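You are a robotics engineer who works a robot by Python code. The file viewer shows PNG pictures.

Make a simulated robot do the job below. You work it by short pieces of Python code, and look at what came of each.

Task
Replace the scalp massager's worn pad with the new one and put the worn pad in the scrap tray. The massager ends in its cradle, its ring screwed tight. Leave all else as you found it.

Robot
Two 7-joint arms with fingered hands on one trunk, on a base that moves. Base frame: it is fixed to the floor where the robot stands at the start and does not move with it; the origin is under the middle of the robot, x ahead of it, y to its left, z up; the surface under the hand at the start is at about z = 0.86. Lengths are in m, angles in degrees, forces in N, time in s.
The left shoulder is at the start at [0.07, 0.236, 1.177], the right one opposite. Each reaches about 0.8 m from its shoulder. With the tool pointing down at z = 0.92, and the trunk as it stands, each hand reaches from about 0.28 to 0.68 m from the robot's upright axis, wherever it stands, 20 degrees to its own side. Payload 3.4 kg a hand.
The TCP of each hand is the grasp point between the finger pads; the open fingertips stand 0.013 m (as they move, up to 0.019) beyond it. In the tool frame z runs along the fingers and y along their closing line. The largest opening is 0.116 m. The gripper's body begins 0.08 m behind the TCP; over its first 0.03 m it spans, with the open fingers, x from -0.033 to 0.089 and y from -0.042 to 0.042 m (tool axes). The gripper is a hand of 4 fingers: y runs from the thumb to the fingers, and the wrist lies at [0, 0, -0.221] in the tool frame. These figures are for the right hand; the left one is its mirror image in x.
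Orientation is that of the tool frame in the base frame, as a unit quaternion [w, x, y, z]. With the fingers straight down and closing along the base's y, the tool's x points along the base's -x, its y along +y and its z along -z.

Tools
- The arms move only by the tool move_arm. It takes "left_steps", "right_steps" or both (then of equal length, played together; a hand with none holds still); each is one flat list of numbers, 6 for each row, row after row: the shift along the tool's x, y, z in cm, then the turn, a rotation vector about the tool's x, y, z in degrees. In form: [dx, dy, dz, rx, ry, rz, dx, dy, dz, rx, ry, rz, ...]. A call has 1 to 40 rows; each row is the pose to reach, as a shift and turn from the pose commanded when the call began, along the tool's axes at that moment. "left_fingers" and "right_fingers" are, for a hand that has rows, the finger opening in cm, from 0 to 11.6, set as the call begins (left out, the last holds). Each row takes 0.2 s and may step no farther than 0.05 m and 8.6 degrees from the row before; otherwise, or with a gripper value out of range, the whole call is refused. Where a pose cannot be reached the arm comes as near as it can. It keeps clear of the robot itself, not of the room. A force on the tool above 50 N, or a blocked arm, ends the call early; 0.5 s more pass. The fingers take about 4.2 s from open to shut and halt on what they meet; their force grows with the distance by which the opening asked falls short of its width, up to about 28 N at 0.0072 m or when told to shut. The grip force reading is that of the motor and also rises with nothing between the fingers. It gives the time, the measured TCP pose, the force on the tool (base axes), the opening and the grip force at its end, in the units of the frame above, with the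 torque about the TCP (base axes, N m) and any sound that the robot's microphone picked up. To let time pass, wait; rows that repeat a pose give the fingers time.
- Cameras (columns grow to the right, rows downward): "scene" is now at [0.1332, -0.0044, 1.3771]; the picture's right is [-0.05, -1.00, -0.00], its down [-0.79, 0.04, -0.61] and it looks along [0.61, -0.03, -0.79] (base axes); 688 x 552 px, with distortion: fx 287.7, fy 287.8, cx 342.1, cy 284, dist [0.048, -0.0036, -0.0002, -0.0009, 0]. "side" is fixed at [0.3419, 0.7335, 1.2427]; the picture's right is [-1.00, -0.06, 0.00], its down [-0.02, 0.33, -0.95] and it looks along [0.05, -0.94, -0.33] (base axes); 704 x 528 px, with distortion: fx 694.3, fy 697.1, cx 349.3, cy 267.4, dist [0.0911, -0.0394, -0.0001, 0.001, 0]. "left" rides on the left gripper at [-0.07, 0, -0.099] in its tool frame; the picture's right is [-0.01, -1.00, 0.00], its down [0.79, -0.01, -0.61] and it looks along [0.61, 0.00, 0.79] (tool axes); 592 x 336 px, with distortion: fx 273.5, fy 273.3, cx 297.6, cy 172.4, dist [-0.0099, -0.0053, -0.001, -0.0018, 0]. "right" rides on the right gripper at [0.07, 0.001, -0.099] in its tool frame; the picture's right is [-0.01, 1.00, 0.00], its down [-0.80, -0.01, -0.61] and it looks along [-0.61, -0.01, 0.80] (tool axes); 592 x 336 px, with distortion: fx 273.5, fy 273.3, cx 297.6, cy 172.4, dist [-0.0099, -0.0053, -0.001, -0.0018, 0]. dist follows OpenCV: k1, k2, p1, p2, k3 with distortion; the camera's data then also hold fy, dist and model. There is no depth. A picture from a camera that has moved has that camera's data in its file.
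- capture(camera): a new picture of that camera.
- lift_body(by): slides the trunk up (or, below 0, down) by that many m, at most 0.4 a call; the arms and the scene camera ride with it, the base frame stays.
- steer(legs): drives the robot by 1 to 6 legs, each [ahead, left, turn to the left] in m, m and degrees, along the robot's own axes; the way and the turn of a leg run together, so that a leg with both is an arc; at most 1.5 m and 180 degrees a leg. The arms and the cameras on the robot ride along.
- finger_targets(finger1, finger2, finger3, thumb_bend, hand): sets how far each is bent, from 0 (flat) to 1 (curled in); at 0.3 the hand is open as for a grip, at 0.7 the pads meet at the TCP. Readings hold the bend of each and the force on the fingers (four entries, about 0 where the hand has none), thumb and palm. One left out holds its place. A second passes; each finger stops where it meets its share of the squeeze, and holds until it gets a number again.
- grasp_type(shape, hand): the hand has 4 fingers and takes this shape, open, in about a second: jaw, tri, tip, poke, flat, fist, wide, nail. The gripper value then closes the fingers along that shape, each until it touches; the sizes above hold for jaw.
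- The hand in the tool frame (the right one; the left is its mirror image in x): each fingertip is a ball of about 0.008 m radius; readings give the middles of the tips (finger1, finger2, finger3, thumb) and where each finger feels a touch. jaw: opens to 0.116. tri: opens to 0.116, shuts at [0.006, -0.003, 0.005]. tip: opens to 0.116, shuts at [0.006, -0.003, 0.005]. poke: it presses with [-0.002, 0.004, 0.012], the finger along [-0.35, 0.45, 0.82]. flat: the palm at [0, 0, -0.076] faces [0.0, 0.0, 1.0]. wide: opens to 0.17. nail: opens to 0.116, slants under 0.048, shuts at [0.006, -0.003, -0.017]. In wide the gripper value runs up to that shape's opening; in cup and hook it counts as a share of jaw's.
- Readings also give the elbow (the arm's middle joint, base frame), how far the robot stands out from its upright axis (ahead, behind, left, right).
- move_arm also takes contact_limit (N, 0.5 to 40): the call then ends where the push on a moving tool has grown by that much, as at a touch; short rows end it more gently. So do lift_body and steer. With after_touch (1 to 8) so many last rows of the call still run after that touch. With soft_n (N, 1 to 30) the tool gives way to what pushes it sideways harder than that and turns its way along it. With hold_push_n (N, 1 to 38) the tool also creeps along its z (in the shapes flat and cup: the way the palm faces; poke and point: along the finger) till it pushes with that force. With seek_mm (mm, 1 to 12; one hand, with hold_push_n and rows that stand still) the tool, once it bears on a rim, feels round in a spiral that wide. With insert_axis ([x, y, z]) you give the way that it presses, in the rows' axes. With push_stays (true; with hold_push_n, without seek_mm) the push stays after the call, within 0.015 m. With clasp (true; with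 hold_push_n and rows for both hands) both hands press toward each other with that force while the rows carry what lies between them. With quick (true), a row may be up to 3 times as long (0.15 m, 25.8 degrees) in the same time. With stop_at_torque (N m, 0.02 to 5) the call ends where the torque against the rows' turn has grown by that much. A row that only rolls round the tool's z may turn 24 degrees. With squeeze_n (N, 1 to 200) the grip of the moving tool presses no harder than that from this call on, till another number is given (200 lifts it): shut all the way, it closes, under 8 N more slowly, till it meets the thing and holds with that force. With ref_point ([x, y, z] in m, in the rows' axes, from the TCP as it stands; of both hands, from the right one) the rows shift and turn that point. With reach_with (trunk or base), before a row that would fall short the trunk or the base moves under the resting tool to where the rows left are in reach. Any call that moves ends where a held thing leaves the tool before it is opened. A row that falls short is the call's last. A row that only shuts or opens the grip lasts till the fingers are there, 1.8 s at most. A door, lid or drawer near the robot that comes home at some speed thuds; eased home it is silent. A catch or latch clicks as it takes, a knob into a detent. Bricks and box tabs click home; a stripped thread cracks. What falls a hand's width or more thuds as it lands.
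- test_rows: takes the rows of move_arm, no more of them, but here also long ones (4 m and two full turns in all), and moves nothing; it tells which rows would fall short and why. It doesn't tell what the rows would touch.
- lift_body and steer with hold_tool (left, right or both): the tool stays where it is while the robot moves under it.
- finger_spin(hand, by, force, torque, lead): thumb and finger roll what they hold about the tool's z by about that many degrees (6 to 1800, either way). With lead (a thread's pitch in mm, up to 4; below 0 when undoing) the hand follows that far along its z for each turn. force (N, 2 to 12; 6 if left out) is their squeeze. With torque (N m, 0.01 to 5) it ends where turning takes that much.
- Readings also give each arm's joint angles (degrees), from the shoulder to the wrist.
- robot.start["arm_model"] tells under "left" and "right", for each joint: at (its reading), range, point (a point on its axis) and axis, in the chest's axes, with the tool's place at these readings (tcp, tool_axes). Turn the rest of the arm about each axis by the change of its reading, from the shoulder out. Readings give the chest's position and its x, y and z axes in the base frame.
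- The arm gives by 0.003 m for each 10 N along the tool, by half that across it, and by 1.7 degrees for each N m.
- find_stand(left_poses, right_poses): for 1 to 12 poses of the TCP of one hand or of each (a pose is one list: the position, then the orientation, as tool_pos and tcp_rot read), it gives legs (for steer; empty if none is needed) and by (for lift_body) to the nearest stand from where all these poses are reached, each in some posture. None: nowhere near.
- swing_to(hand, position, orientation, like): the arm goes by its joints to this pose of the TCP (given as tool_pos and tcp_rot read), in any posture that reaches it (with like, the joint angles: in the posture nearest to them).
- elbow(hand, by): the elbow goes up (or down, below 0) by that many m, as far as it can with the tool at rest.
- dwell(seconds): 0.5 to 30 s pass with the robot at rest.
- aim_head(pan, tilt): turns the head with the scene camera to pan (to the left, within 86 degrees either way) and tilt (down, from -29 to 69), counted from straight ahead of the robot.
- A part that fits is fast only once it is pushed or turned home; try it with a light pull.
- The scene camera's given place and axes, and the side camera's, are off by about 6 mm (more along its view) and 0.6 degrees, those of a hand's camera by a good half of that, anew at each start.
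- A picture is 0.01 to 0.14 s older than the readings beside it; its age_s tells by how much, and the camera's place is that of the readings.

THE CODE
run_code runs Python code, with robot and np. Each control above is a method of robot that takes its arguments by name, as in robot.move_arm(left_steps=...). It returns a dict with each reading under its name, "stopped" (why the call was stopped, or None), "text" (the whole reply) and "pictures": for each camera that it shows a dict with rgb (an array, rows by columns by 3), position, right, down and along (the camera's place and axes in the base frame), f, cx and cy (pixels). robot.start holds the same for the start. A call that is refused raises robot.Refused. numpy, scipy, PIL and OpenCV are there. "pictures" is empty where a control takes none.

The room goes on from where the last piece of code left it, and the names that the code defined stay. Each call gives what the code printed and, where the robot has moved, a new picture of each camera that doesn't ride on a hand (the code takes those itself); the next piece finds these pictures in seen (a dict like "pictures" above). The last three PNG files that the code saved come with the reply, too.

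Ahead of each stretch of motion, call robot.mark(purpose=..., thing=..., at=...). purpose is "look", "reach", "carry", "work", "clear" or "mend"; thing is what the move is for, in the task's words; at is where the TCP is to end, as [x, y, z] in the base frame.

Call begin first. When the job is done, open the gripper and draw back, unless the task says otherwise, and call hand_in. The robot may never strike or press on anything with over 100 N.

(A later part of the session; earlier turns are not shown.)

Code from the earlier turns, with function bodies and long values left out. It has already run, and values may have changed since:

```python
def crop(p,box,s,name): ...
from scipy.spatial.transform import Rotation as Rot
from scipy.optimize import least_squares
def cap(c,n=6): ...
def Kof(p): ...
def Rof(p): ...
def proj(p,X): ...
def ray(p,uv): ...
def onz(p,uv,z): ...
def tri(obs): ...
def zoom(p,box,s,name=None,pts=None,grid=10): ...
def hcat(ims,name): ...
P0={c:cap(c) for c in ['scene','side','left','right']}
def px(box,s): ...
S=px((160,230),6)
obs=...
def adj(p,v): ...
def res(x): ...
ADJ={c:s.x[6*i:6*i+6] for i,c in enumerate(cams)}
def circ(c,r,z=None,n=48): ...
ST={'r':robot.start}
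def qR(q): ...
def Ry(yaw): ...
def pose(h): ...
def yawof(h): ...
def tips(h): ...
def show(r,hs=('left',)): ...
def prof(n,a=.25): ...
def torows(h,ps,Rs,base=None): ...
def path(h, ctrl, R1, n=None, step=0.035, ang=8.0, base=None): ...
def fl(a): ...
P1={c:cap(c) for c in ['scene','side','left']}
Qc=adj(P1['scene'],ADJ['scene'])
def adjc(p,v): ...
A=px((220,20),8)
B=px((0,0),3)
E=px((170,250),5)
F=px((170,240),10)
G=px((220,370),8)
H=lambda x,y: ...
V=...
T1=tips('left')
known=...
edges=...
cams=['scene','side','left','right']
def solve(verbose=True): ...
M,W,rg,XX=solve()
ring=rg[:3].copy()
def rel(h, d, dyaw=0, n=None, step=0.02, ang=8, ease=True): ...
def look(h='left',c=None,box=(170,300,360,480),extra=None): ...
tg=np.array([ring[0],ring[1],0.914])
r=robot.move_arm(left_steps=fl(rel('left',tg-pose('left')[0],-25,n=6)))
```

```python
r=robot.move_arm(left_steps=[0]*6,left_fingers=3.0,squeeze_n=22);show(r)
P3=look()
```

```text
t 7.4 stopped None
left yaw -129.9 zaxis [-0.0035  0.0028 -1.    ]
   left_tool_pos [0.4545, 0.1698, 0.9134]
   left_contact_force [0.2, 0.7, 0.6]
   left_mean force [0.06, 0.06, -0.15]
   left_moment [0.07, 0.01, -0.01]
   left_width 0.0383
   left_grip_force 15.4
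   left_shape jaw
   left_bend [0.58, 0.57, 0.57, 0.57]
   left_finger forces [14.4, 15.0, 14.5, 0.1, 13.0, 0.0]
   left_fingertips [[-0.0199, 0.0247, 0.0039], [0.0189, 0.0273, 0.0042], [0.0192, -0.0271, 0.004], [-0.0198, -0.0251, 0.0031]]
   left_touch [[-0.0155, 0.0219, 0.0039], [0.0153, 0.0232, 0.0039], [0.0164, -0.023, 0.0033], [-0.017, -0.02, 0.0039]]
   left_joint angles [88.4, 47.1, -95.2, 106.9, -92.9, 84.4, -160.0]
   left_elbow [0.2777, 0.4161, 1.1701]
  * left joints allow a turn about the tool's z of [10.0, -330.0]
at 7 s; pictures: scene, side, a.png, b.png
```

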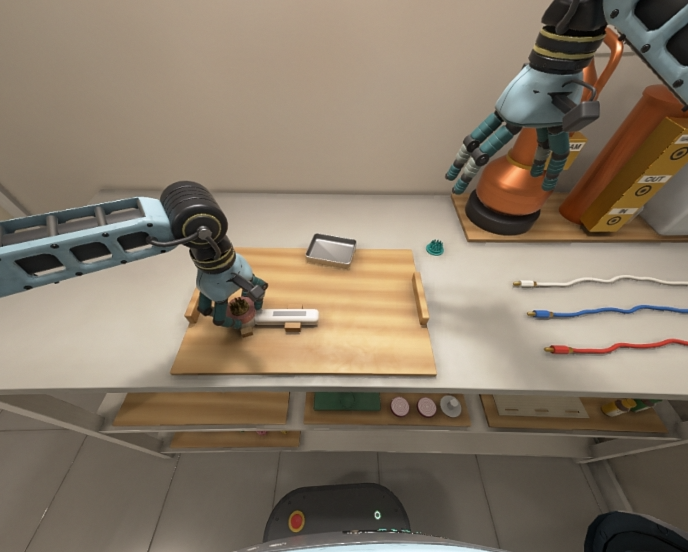

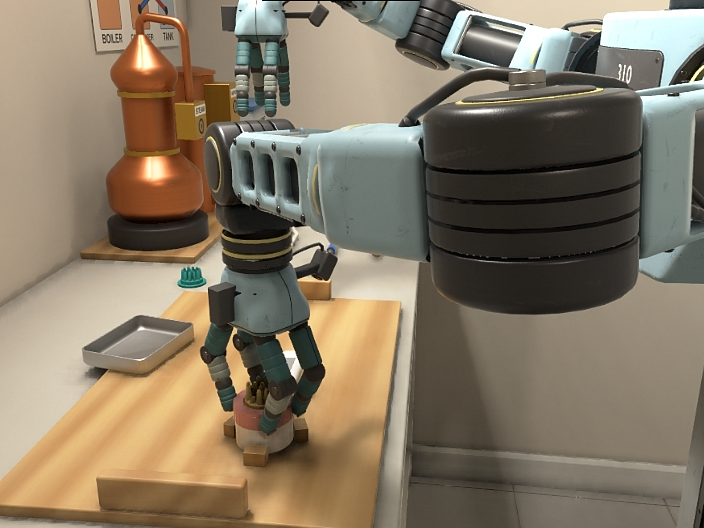

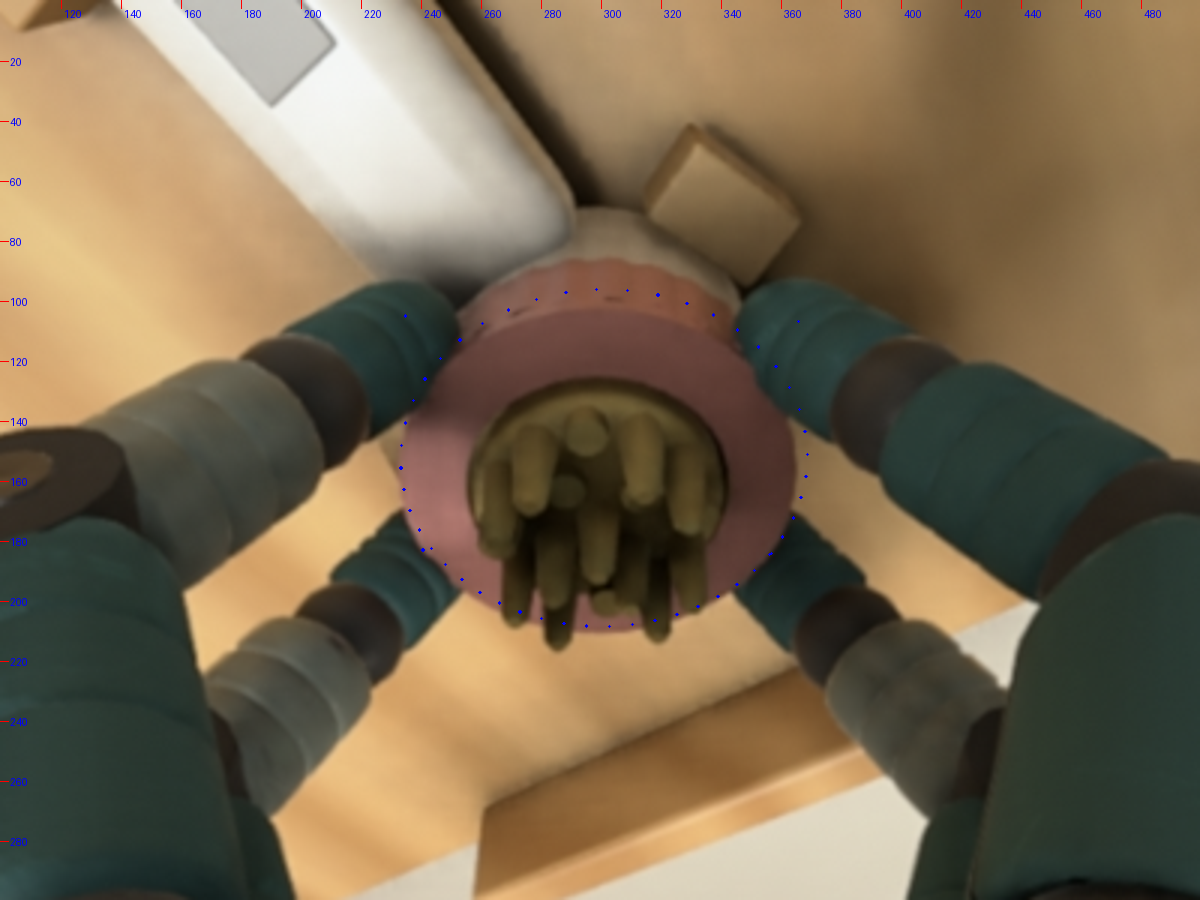

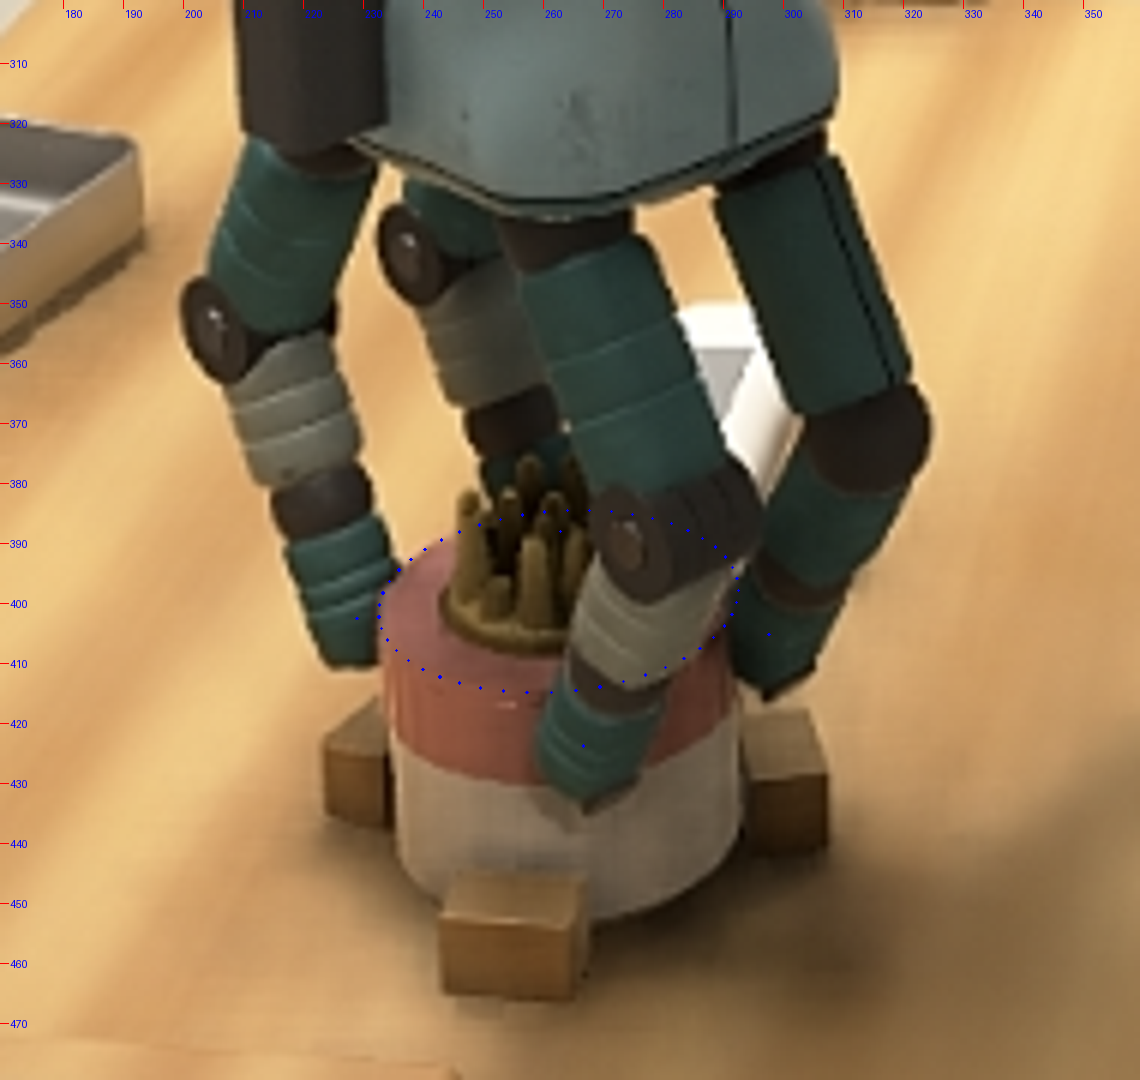

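```python
def twist(deg,lead,step=20,n=None,a=.25):
    # deg>0: counter-clockwise from above (undo); lead in mm per turn
    n=n or int(max(2,np.ceil(abs(deg)/step/(1-a))))
    return np.array([[0,0,-deg*k/360*lead/10,0,0,-deg*k] for k in prof(n,a)])
robot.mark(purpose='work',thing="massager's ring",at=[float(ring[0]),float(ring[1]),0.916])
r=robot.move_arm(left_steps=fl(twist(60,2.0,step=10)),stop_at_torque=1.2,ref_point=[0.0008,0,0]);show(r)
P4=look()
```

```text
t 9.5 stopped None
left yaw -70.1 zaxis [-0.0038  0.0051 -1.    ]
   left_tool_pos [0.4563, 0.1711, 0.9155]
   left_contact_force [-0.1, -0.6, 0.2]
   left_moment [0.02, -0.05, -0.05]
   left_width 0.0387
   left_grip_force 16.9
   left_shape jaw
   left_bend [0.58, 0.57, 0.57, 0.57]
   left_finger forces [14.8, 15.7, 15.9, 0.0, 13.7, 0.0]
   left_fingertips [[-0.0199, 0.0247, 0.0039], [0.0189, 0.0273, 0.0042], [0.0192, -0.0271, 0.004], [-0.0186, -0.0249, 0.0023]]
   left_touch [[-0.0148, 0.0215, 0.0042], [0.0156, 0.0229, 0.0031], [0.0171, -0.0218, 0.004], [-0.0169, -0.0204, 0.0034]]
   left_joint angles [87.7, 47.0, -94.6, 106.7, -93.4, 84.7, -100.1]
   left_elbow [0.2759, 0.4166, 1.1678]
  * left joints allow a turn about the tool's z of [70.0, -270.0]
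at 9 s; pictures: scene, side, a.png, b.png
```

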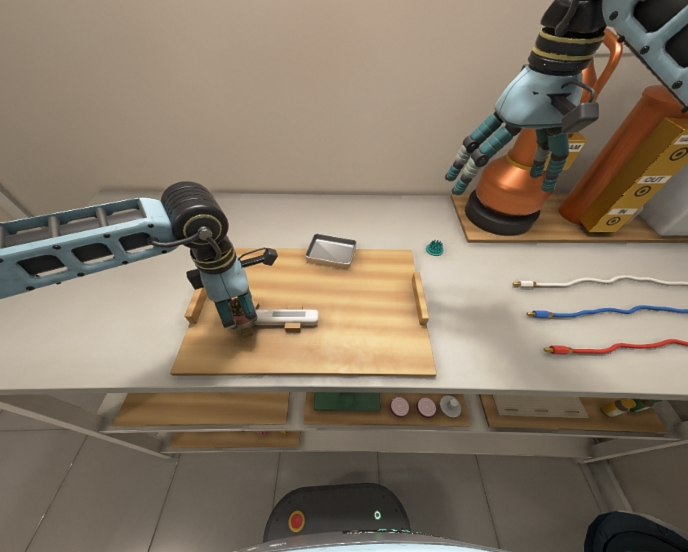

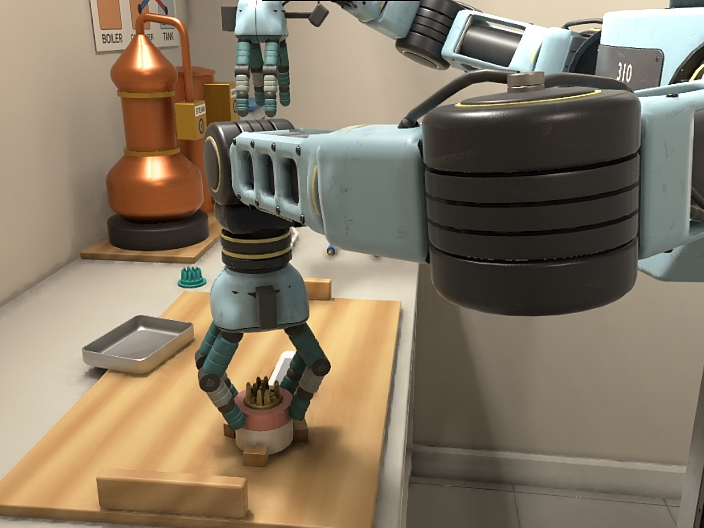

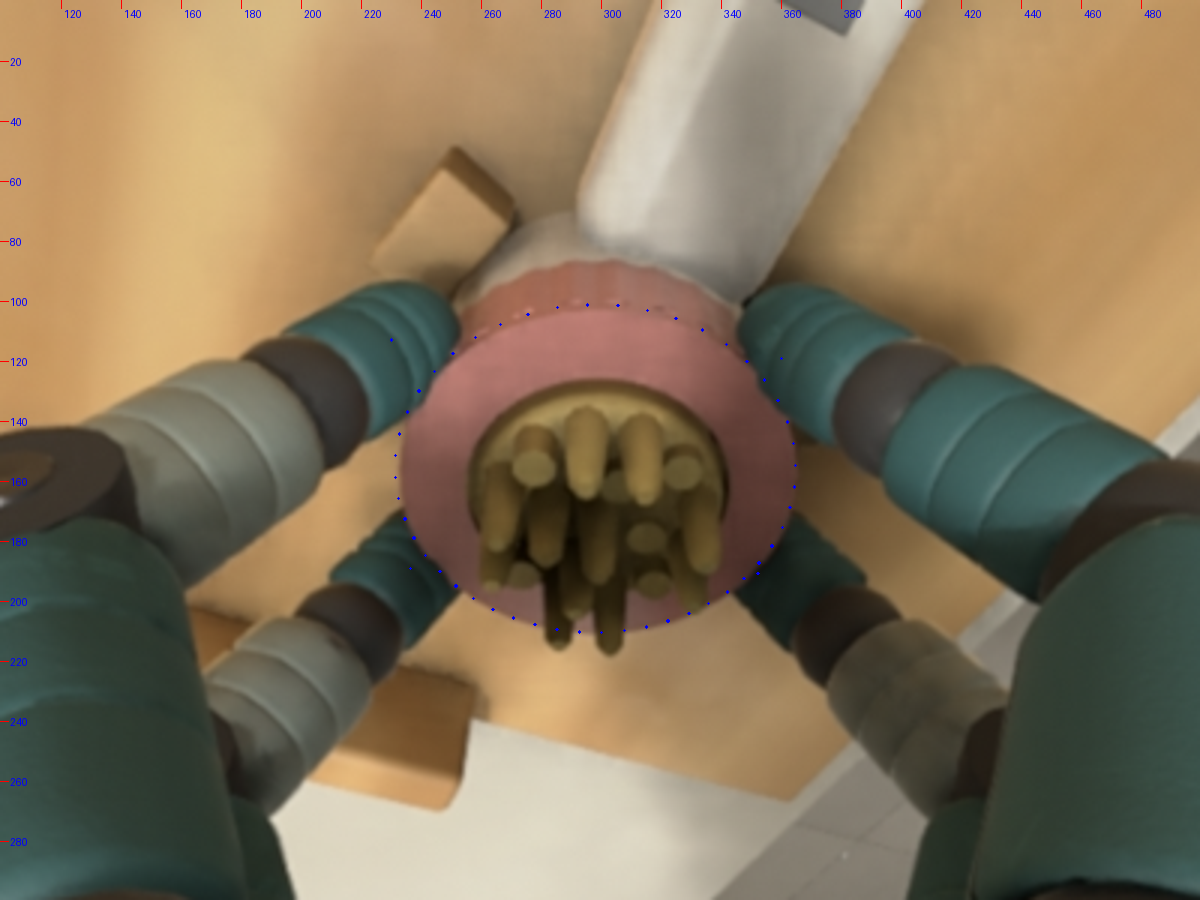

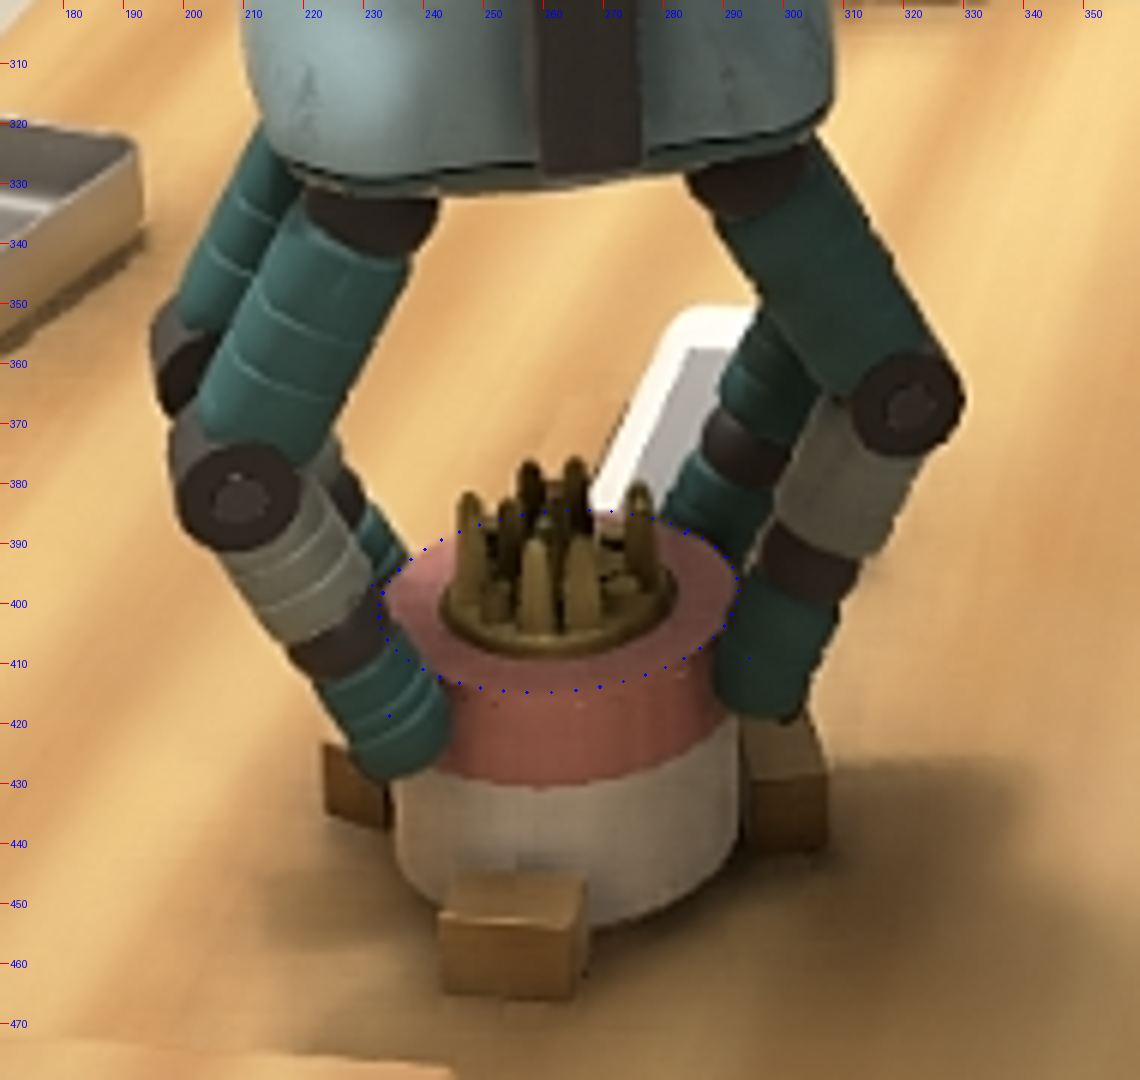

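```python
r=robot.move_arm(left_steps=fl(twist(262,2.5,step=20,a=.15)),stop_at_torque=0.8);show(r)
P5=look()
```

```text
t 13.2 stopped None
left yaw -168.2 zaxis [-2.e-04  2.e-03 -1.e+00]
   left_tool_pos [0.4552, 0.1699, 0.9152]
   left_contact_force [-0.4, -0.3, 0.6]
   left_moment [0.0, 0.01, -0.05]
   left_width 0.038
   left_grip_force 15.5
   left_shape jaw
   left_bend [0.58, 0.57, 0.57, 0.57]
   left_finger forces [14.8, 16.4, 16.6, 0.1, 13.6, 0.0]
   left_fingertips [[-0.0199, 0.0247, 0.0039], [0.0189, 0.0273, 0.0042], [0.0192, -0.0271, 0.004], [-0.0189, -0.0253, 0.004]]
   left_touch [[-0.0158, 0.0219, 0.0037], [0.0171, 0.0228, 0.0035], [0.0161, -0.023, 0.0038], [-0.016, -0.0211, 0.0043]]
   left_joint angles [85.5, 47.4, -91.5, 107.2, -94.6, 86.2, 161.8]
   left_elbow [0.2761, 0.4181, 1.1605]
  * left joints allow a turn about the tool's z of [330.0, -10.0]
at 13 s; pictures: scene, side, a.png, b.png
```

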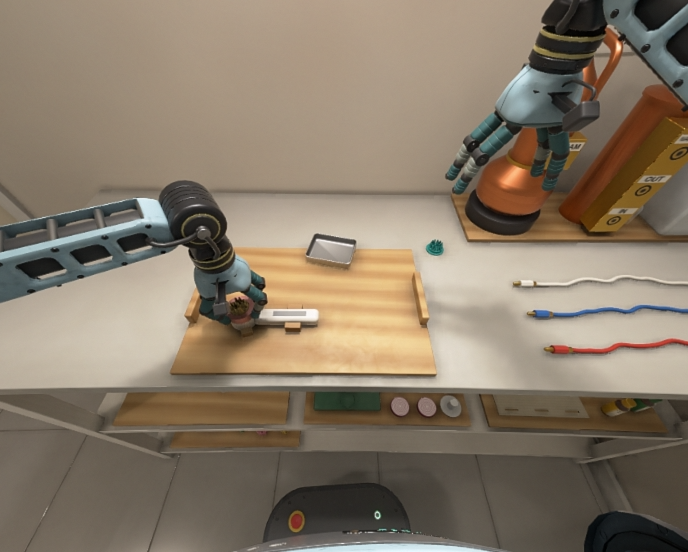

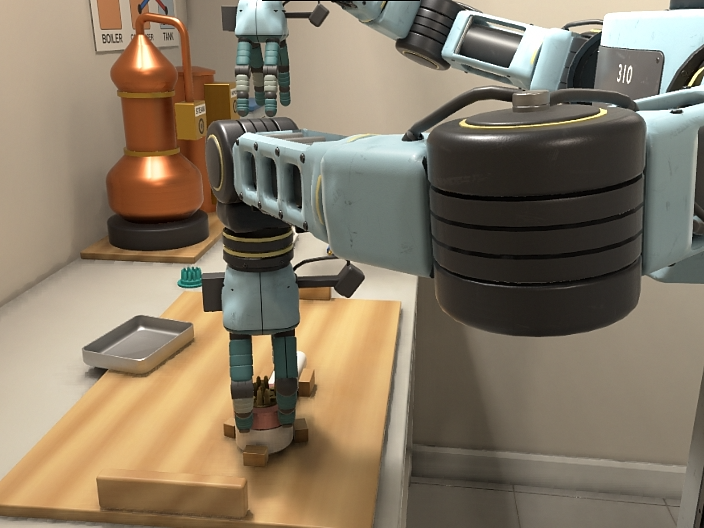

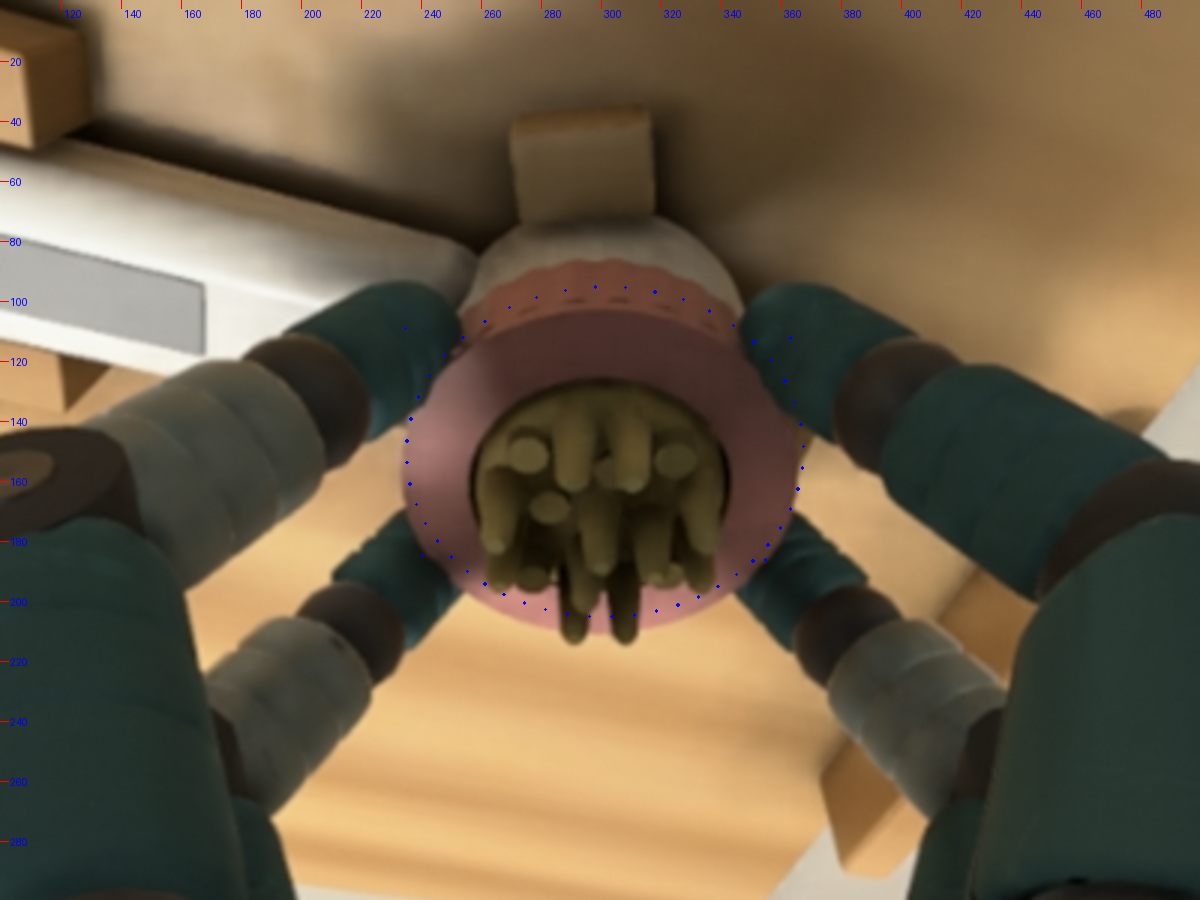

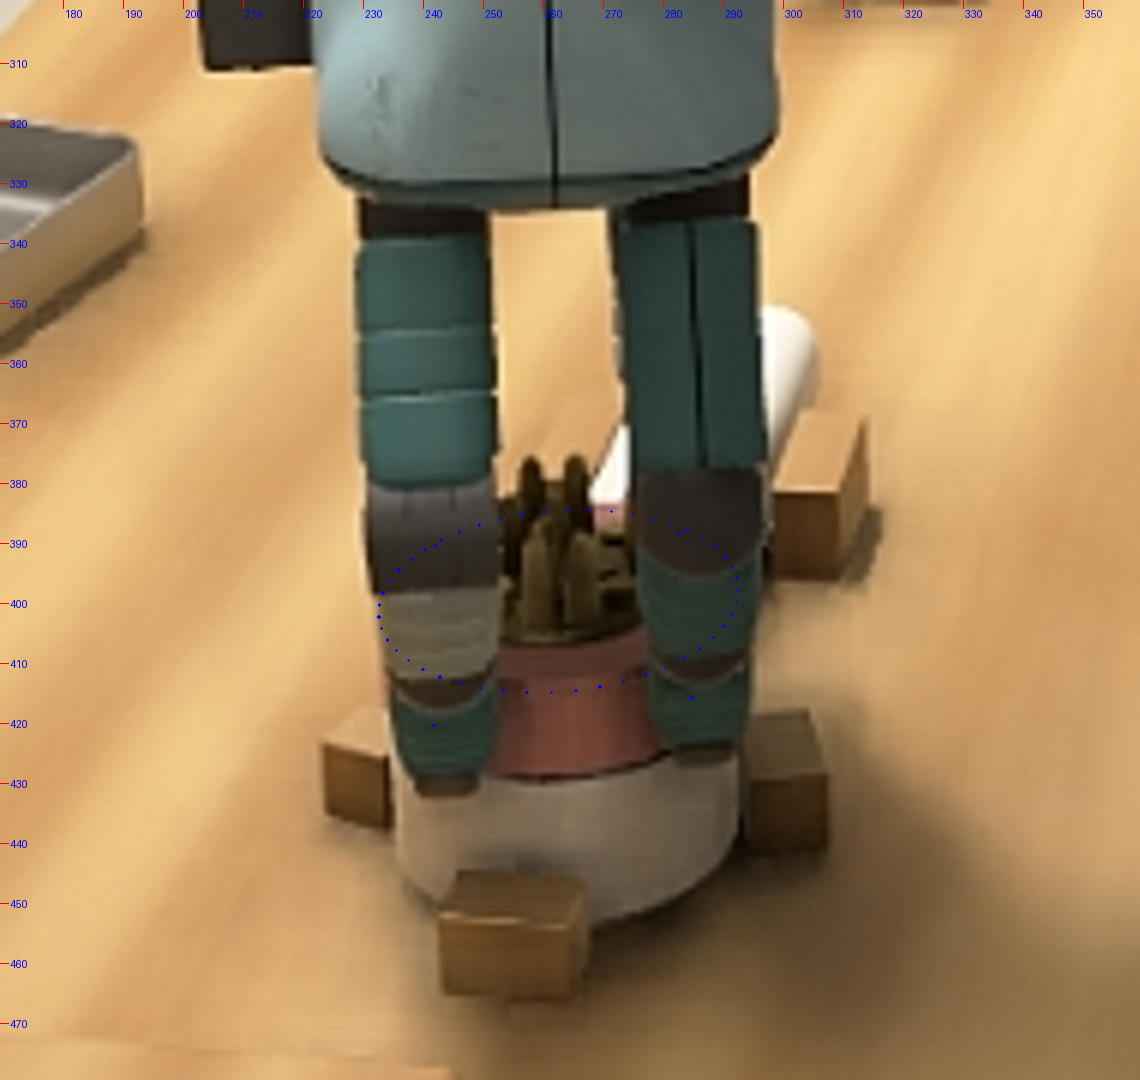

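```python
def brief(r,h='left'):
    ST['r']=r
    print('t',r['time'],r['stopped'],'pos',r[h+'_tool_pos'],'yaw %.1f'%yawof(h),'j7',r[h+'_joint angles'][6],'F',r[h+'_contact_force'],r.get(h+'_mean force'),'M',r[h+'_moment'],'w',r[h+'_width'],r[h+'_finger forces'])
    for k in r:
        if k not in robot.start and not k.startswith(('left','right')):print('  *',k,r[k])
robot.mark(purpose='work',thing="massager's ring",at=[float(ring[0]),float(ring[1]),0.918])
brief(robot.move_arm(left_steps=[0]*6,left_fingers=5.4))
brief(robot.move_arm(left_steps=fl(twist(-324,0,step=23,a=.15))))
r=robot.move_arm(left_steps=[0]*6,left_fingers=3.0);brief(r);print(r['left_fingertips'])
brief(robot.move_arm(left_steps=fl(twist(324,2.5,step=20,a=.15)),stop_at_torque=0.8,ref_point=[0.0004,0,0]))
print(ST['r']['text'])
P6=look()
```

```text
t 14.2 None pos [0.4553, 0.17, 0.9148] yaw -168.2 j7 161.8 F [-1.0, 0.4, 0.6] [-0.17, 0.04, 0.66] M [0.0, -0.03, 0.01] w 0.0544 [0.0, 0.0, 0.1, 0.0, 0.0, 0.0]
t 18.1 None pos [0.4557, 0.1707, 0.9151] yaw -132.4 j7 -162.3 F [-0.1, 0.3, 1.2] None M [0.03, 0.0, 0.0] w 0.0545 [0.1, 0.0, 0.1, 0.0, 0.0, 0.1]
t 18.9 None pos [0.4558, 0.1702, 0.9154] yaw -132.2 j7 -162.2 F [-0.6, 0.3, -0.2] [-0.06, -0.06, 0.12] M [0.03, -0.03, 0.01] w 0.0392 [17.5, 17.4, 16.9, 0.1, 16.3, 0.0]
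[[-0.0194, 0.0263, 0.0042], [0.0191, 0.0258, 0.0042], [0.0195, -0.0264, 0.0046], [-0.021, -0.0252, 0.0038]]
t 23.5 None pos [0.4555, 0.1709, 0.9175] yaw -168.4 j7 161.5 F [-0.5, 1.0, -1.2] None M [0.01, 0.0, -0.05] w 0.0388 [20.8, 19.9, 20.1, 0.1, 18.8, 0.1]
time: 23.5
left_tool_pos: [0.4555, 0.1709, 0.9175]
left_tcp_rot: [-0.001, 0.995, 0.101, -0.001]
left_contact_force: [-0.5, 1.0, -1.2]
left_moment: [0.01, 0.0, -0.05]
left_width: 0.0388
left_grip_force: 22.2
left_shape: jaw
left_bend: [0.58, 0.58, 0.58, 0.56]
left_finger forces: [20.8, 19.9, 20.1, 0.1, 18.8, 0.1]
left_fingertips: [[-0.0194, 0.0263, 0.0042], [0.0191, 0.0258, 0.0042], [0.0186, -0.0262, 0.0042], [-0.021, -0.0252, 0.0038]]
left_touch: [[-0.0155, 0.022, 0.0037], [0.0157, 0.0217, 0.0045], [0.0156, -0.0234, 0.0043], [-0.0172, -0.022, 0.0035]]
left_joint angles: [85.5, 47.4, -91.6, 107.0, -94.4, 86.2, 161.5]
left_elbow: [0.2777, 0.4161, 1.1635]
right_tool_pos: [0.5221, -0.2655, 1.138]
right_tcp_rot: [0.0, 0.001, 1.0, 0.001]
right_contact_force: [0.3, -0.2, 0.0]
right_moment: [0.04, 0.01, -0.02]
right_width: 0.1161
right_grip_force: 0.0
right_shape: jaw
right_bend: [0.3, 0.3, 0.3, 0.3]
right_finger forces: [0.1, 0.0, 0.0, 0.1, 0.0, 0.1]
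right_fingertips: [[0.0191, 0.0659, 0.0046], [-0.0192, 0.0663, 0.0048], [-0.0185, -0.0659, 0.0054], [0.0191, -0.0655, 0.005]]
right_joint angles: [101.4, 43.7, -74.0, 78.1, -86.5, 115.0, 126.4]
right_elbow: [0.2811, -0.4085, 1.2304]
left joints allow a turn about the tool's z of: [330.0, -10.0]
trunk travel left (down, up): [-0.684, 0.256]
robot x, y, heading: [0.0021, -0.0012, -0.0]
stands out: [0.573, 0.263, 0.481, 0.476]
chest position: [0.0042, 0.0003, 1.1797]
chest axes: [[1.0, 0.0, -0.0032], [0.0, 1.0, 0.0], [0.0032, 0.0, 1.0]]
head pan, tilt: [-3.0, 51.9]
at 24 s; pictures: scene, side, a.png, b.png
```

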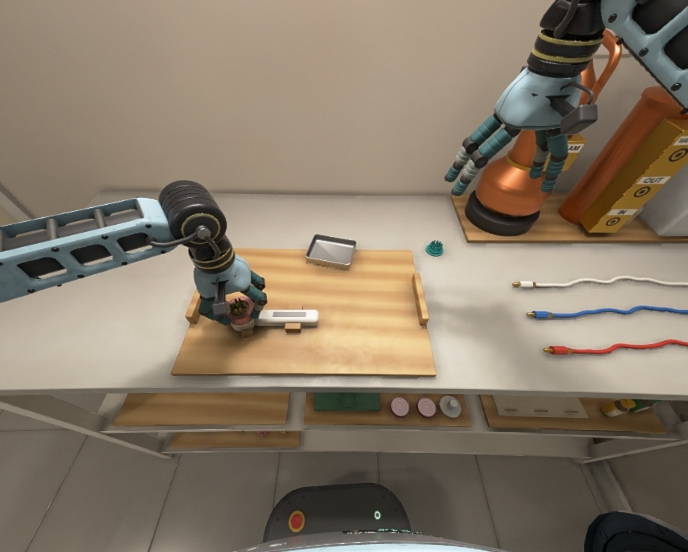

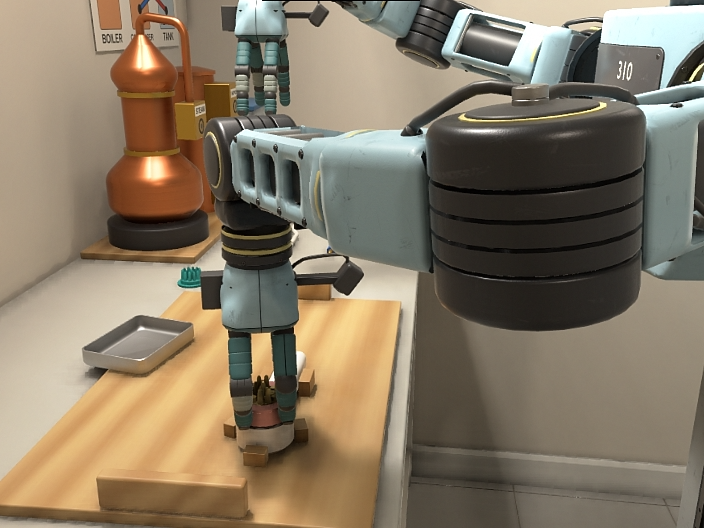

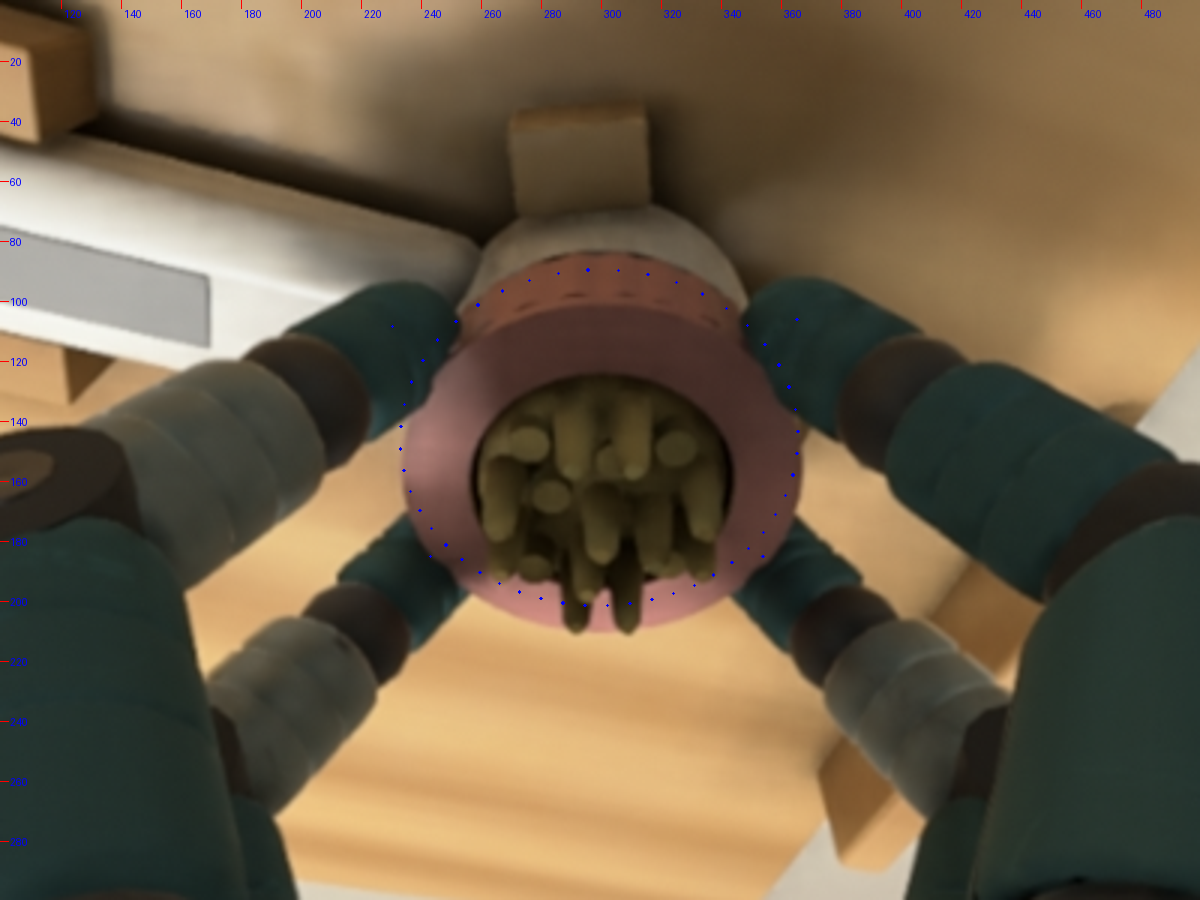

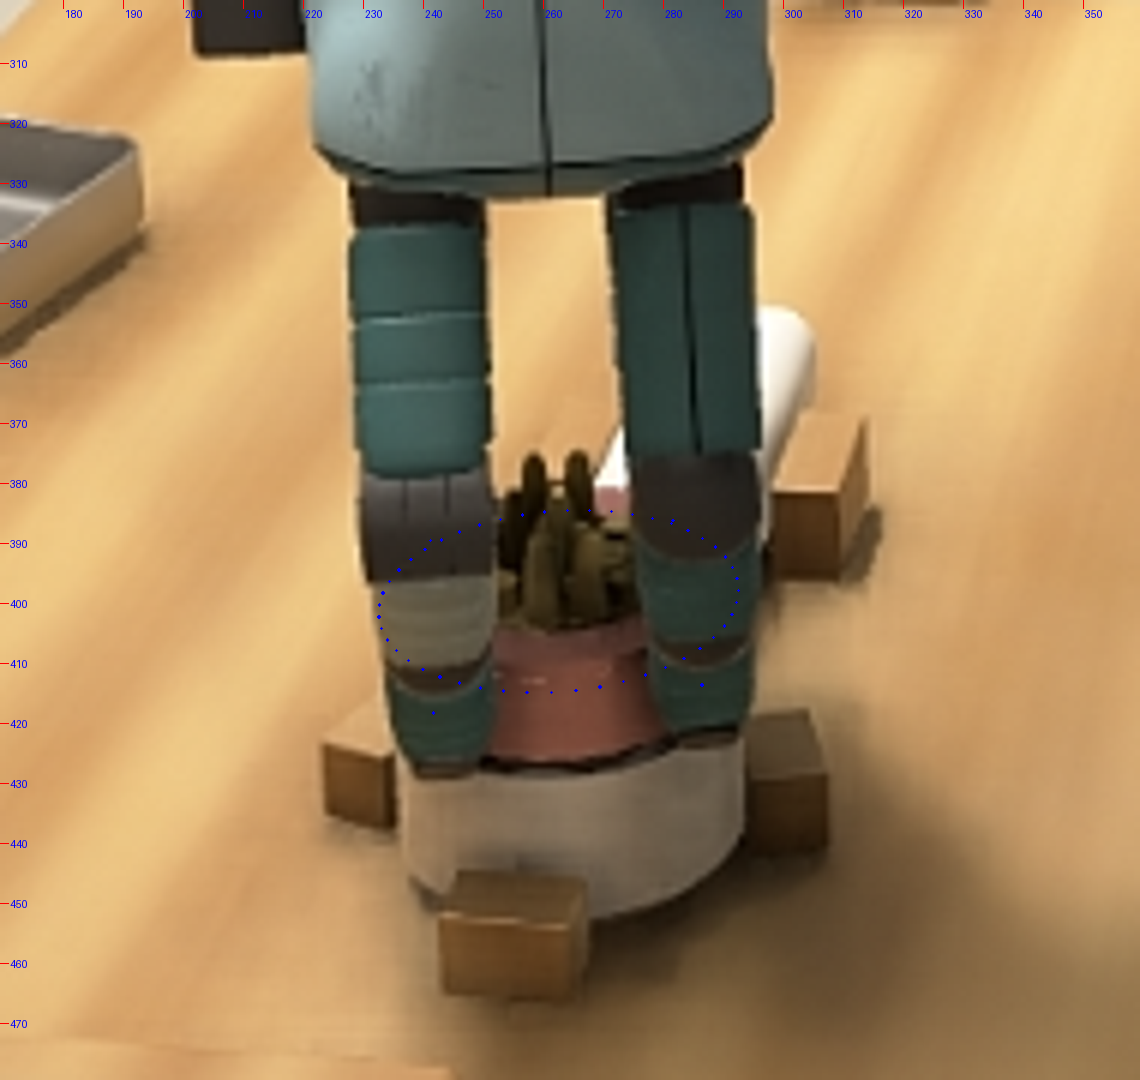

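```python
robot.mark(purpose='work',thing="massager's ring",at=[float(ring[0]),float(ring[1]),0.919])
brief(robot.move_arm(left_steps=[0,0,0.06,0,0,0],left_fingers=5.4))
brief(robot.move_arm(left_steps=fl(twist(-324,0,step=23,a=.15))))
r=robot.move_arm(left_steps=[0]*6,left_fingers=3.0,squeeze_n=16);brief(r);print(r['left_fingertips'])
brief(robot.move_arm(left_steps=fl(twist(320,2.5,step=20,a=.15)),stop_at_torque=0.8))
print(ST['r']['text'])
P7=look()
```

```text
t 24.6 None pos [0.4546, 0.1708, 0.9173] yaw -168.4 j7 161.6 F [0.3, -0.2, -0.2] None M [0.0, -0.03, -0.03] w 0.0547 [0.1, 0.1, 0.1, 0.1, 0.0, 0.1]
t 28.5 None pos [0.4549, 0.1713, 0.9173] yaw -132.2 j7 -162.1 F [0.0, -0.1, 0.2] None M [-0.01, -0.03, 0.05] w 0.0542 [0.0, 0.0, 0.0, 0.1, 0.1, 0.0]
t 29.5 None pos [0.4542, 0.1705, 0.9161] yaw -132.2 j7 -161.9 F [0.4, 0.6, 0.1] [0.57, 0.02, -0.07] M [0.0, -0.02, 0.02] w 0.04 [10.3, 10.6, 10.2, 0.1, 9.0, 0.0]
[[-0.0194, 0.0267, 0.0036], [0.0193, 0.0263, 0.0041], [0.0188, -0.0256, 0.0044], [-0.0194, -0.0259, 0.0038]]
t 33.9 None pos [0.456, 0.1713, 0.9183] yaw -172.3 j7 157.8 F [-0.5, -0.3, -1.8] None M [0.0, 0.0, 0.01] w 0.0394 [10.6, 9.7, 10.7, 0.1, 10.3, 0.0]
time: 33.9
left_tool_pos: [0.456, 0.1713, 0.9183]
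left_tcp_rot: [-0.001, 0.998, 0.067, -0.001]
left_contact_force: [-0.5, -0.3, -1.8]
left_moment: [0.0, 0.0, 0.01]
left_width: 0.0394
left_grip_force: 14.7
left_shape: jaw
left_bend: [0.57, 0.57, 0.57, 0.56]
left_finger forces: [10.6, 9.7, 10.7, 0.1, 10.3, 0.0]
left_fingertips: [[-0.0194, 0.0267, 0.0036], [0.0193, 0.0263, 0.0041], [0.0189, -0.0268, 0.0043], [-0.0196, -0.0271, 0.0034]]
left_touch: [[-0.0152, 0.0215, 0.0041], [0.0155, 0.0234, 0.0036], [0.0148, -0.0222, 0.0033], [-0.0161, -0.0235, 0.0032]]
left_joint angles: [85.9, 47.3, -91.3, 107.2, -94.1, 86.8, 157.8]
left_elbow: [0.2798, 0.4183, 1.1609]
right_tool_pos: [0.5224, -0.265, 1.1382]
right_tcp_rot: [0.0, 0.001, 1.0, 0.001]
right_contact_force: [-0.2, -0.4, -0.2]
right_moment: [0.0, 0.0, 0.01]
right_width: 0.1161
right_grip_force: 0.0
right_shape: jaw
right_bend: [0.3, 0.3, 0.3, 0.3]
right_finger forces: [0.0, 0.0, 0.0, 0.1, 0.1, 0.0]
right_fingertips: [[0.0191, 0.0659, 0.0046], [-0.0192, 0.0663, 0.0048], [-0.0185, -0.0659, 0.0054], [0.0191, -0.0655, 0.005]]
right_joint angles: [101.8, 43.3, -73.9, 77.6, -86.4, 115.3, 126.3]
right_elbow: [0.2826, -0.4061, 1.2286]
left joints allow a turn about the tool's z of: [330.0, -10.0]
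trunk travel left (down, up): [-0.684, 0.256]
robot x, y, heading: [0.0021, -0.0012, -0.0]
stands out: [0.573, 0.263, 0.481, 0.475]
chest position: [0.0037, 0.0005, 1.1761]
chest axes: [[1.0, 0.0, -0.0032], [0.0, 1.0, 0.0001], [0.0032, -0.0001, 1.0]]
head pan, tilt: [-3.0, 51.9]
at 34 s; pictures: scene, side, a.png, b.png
```

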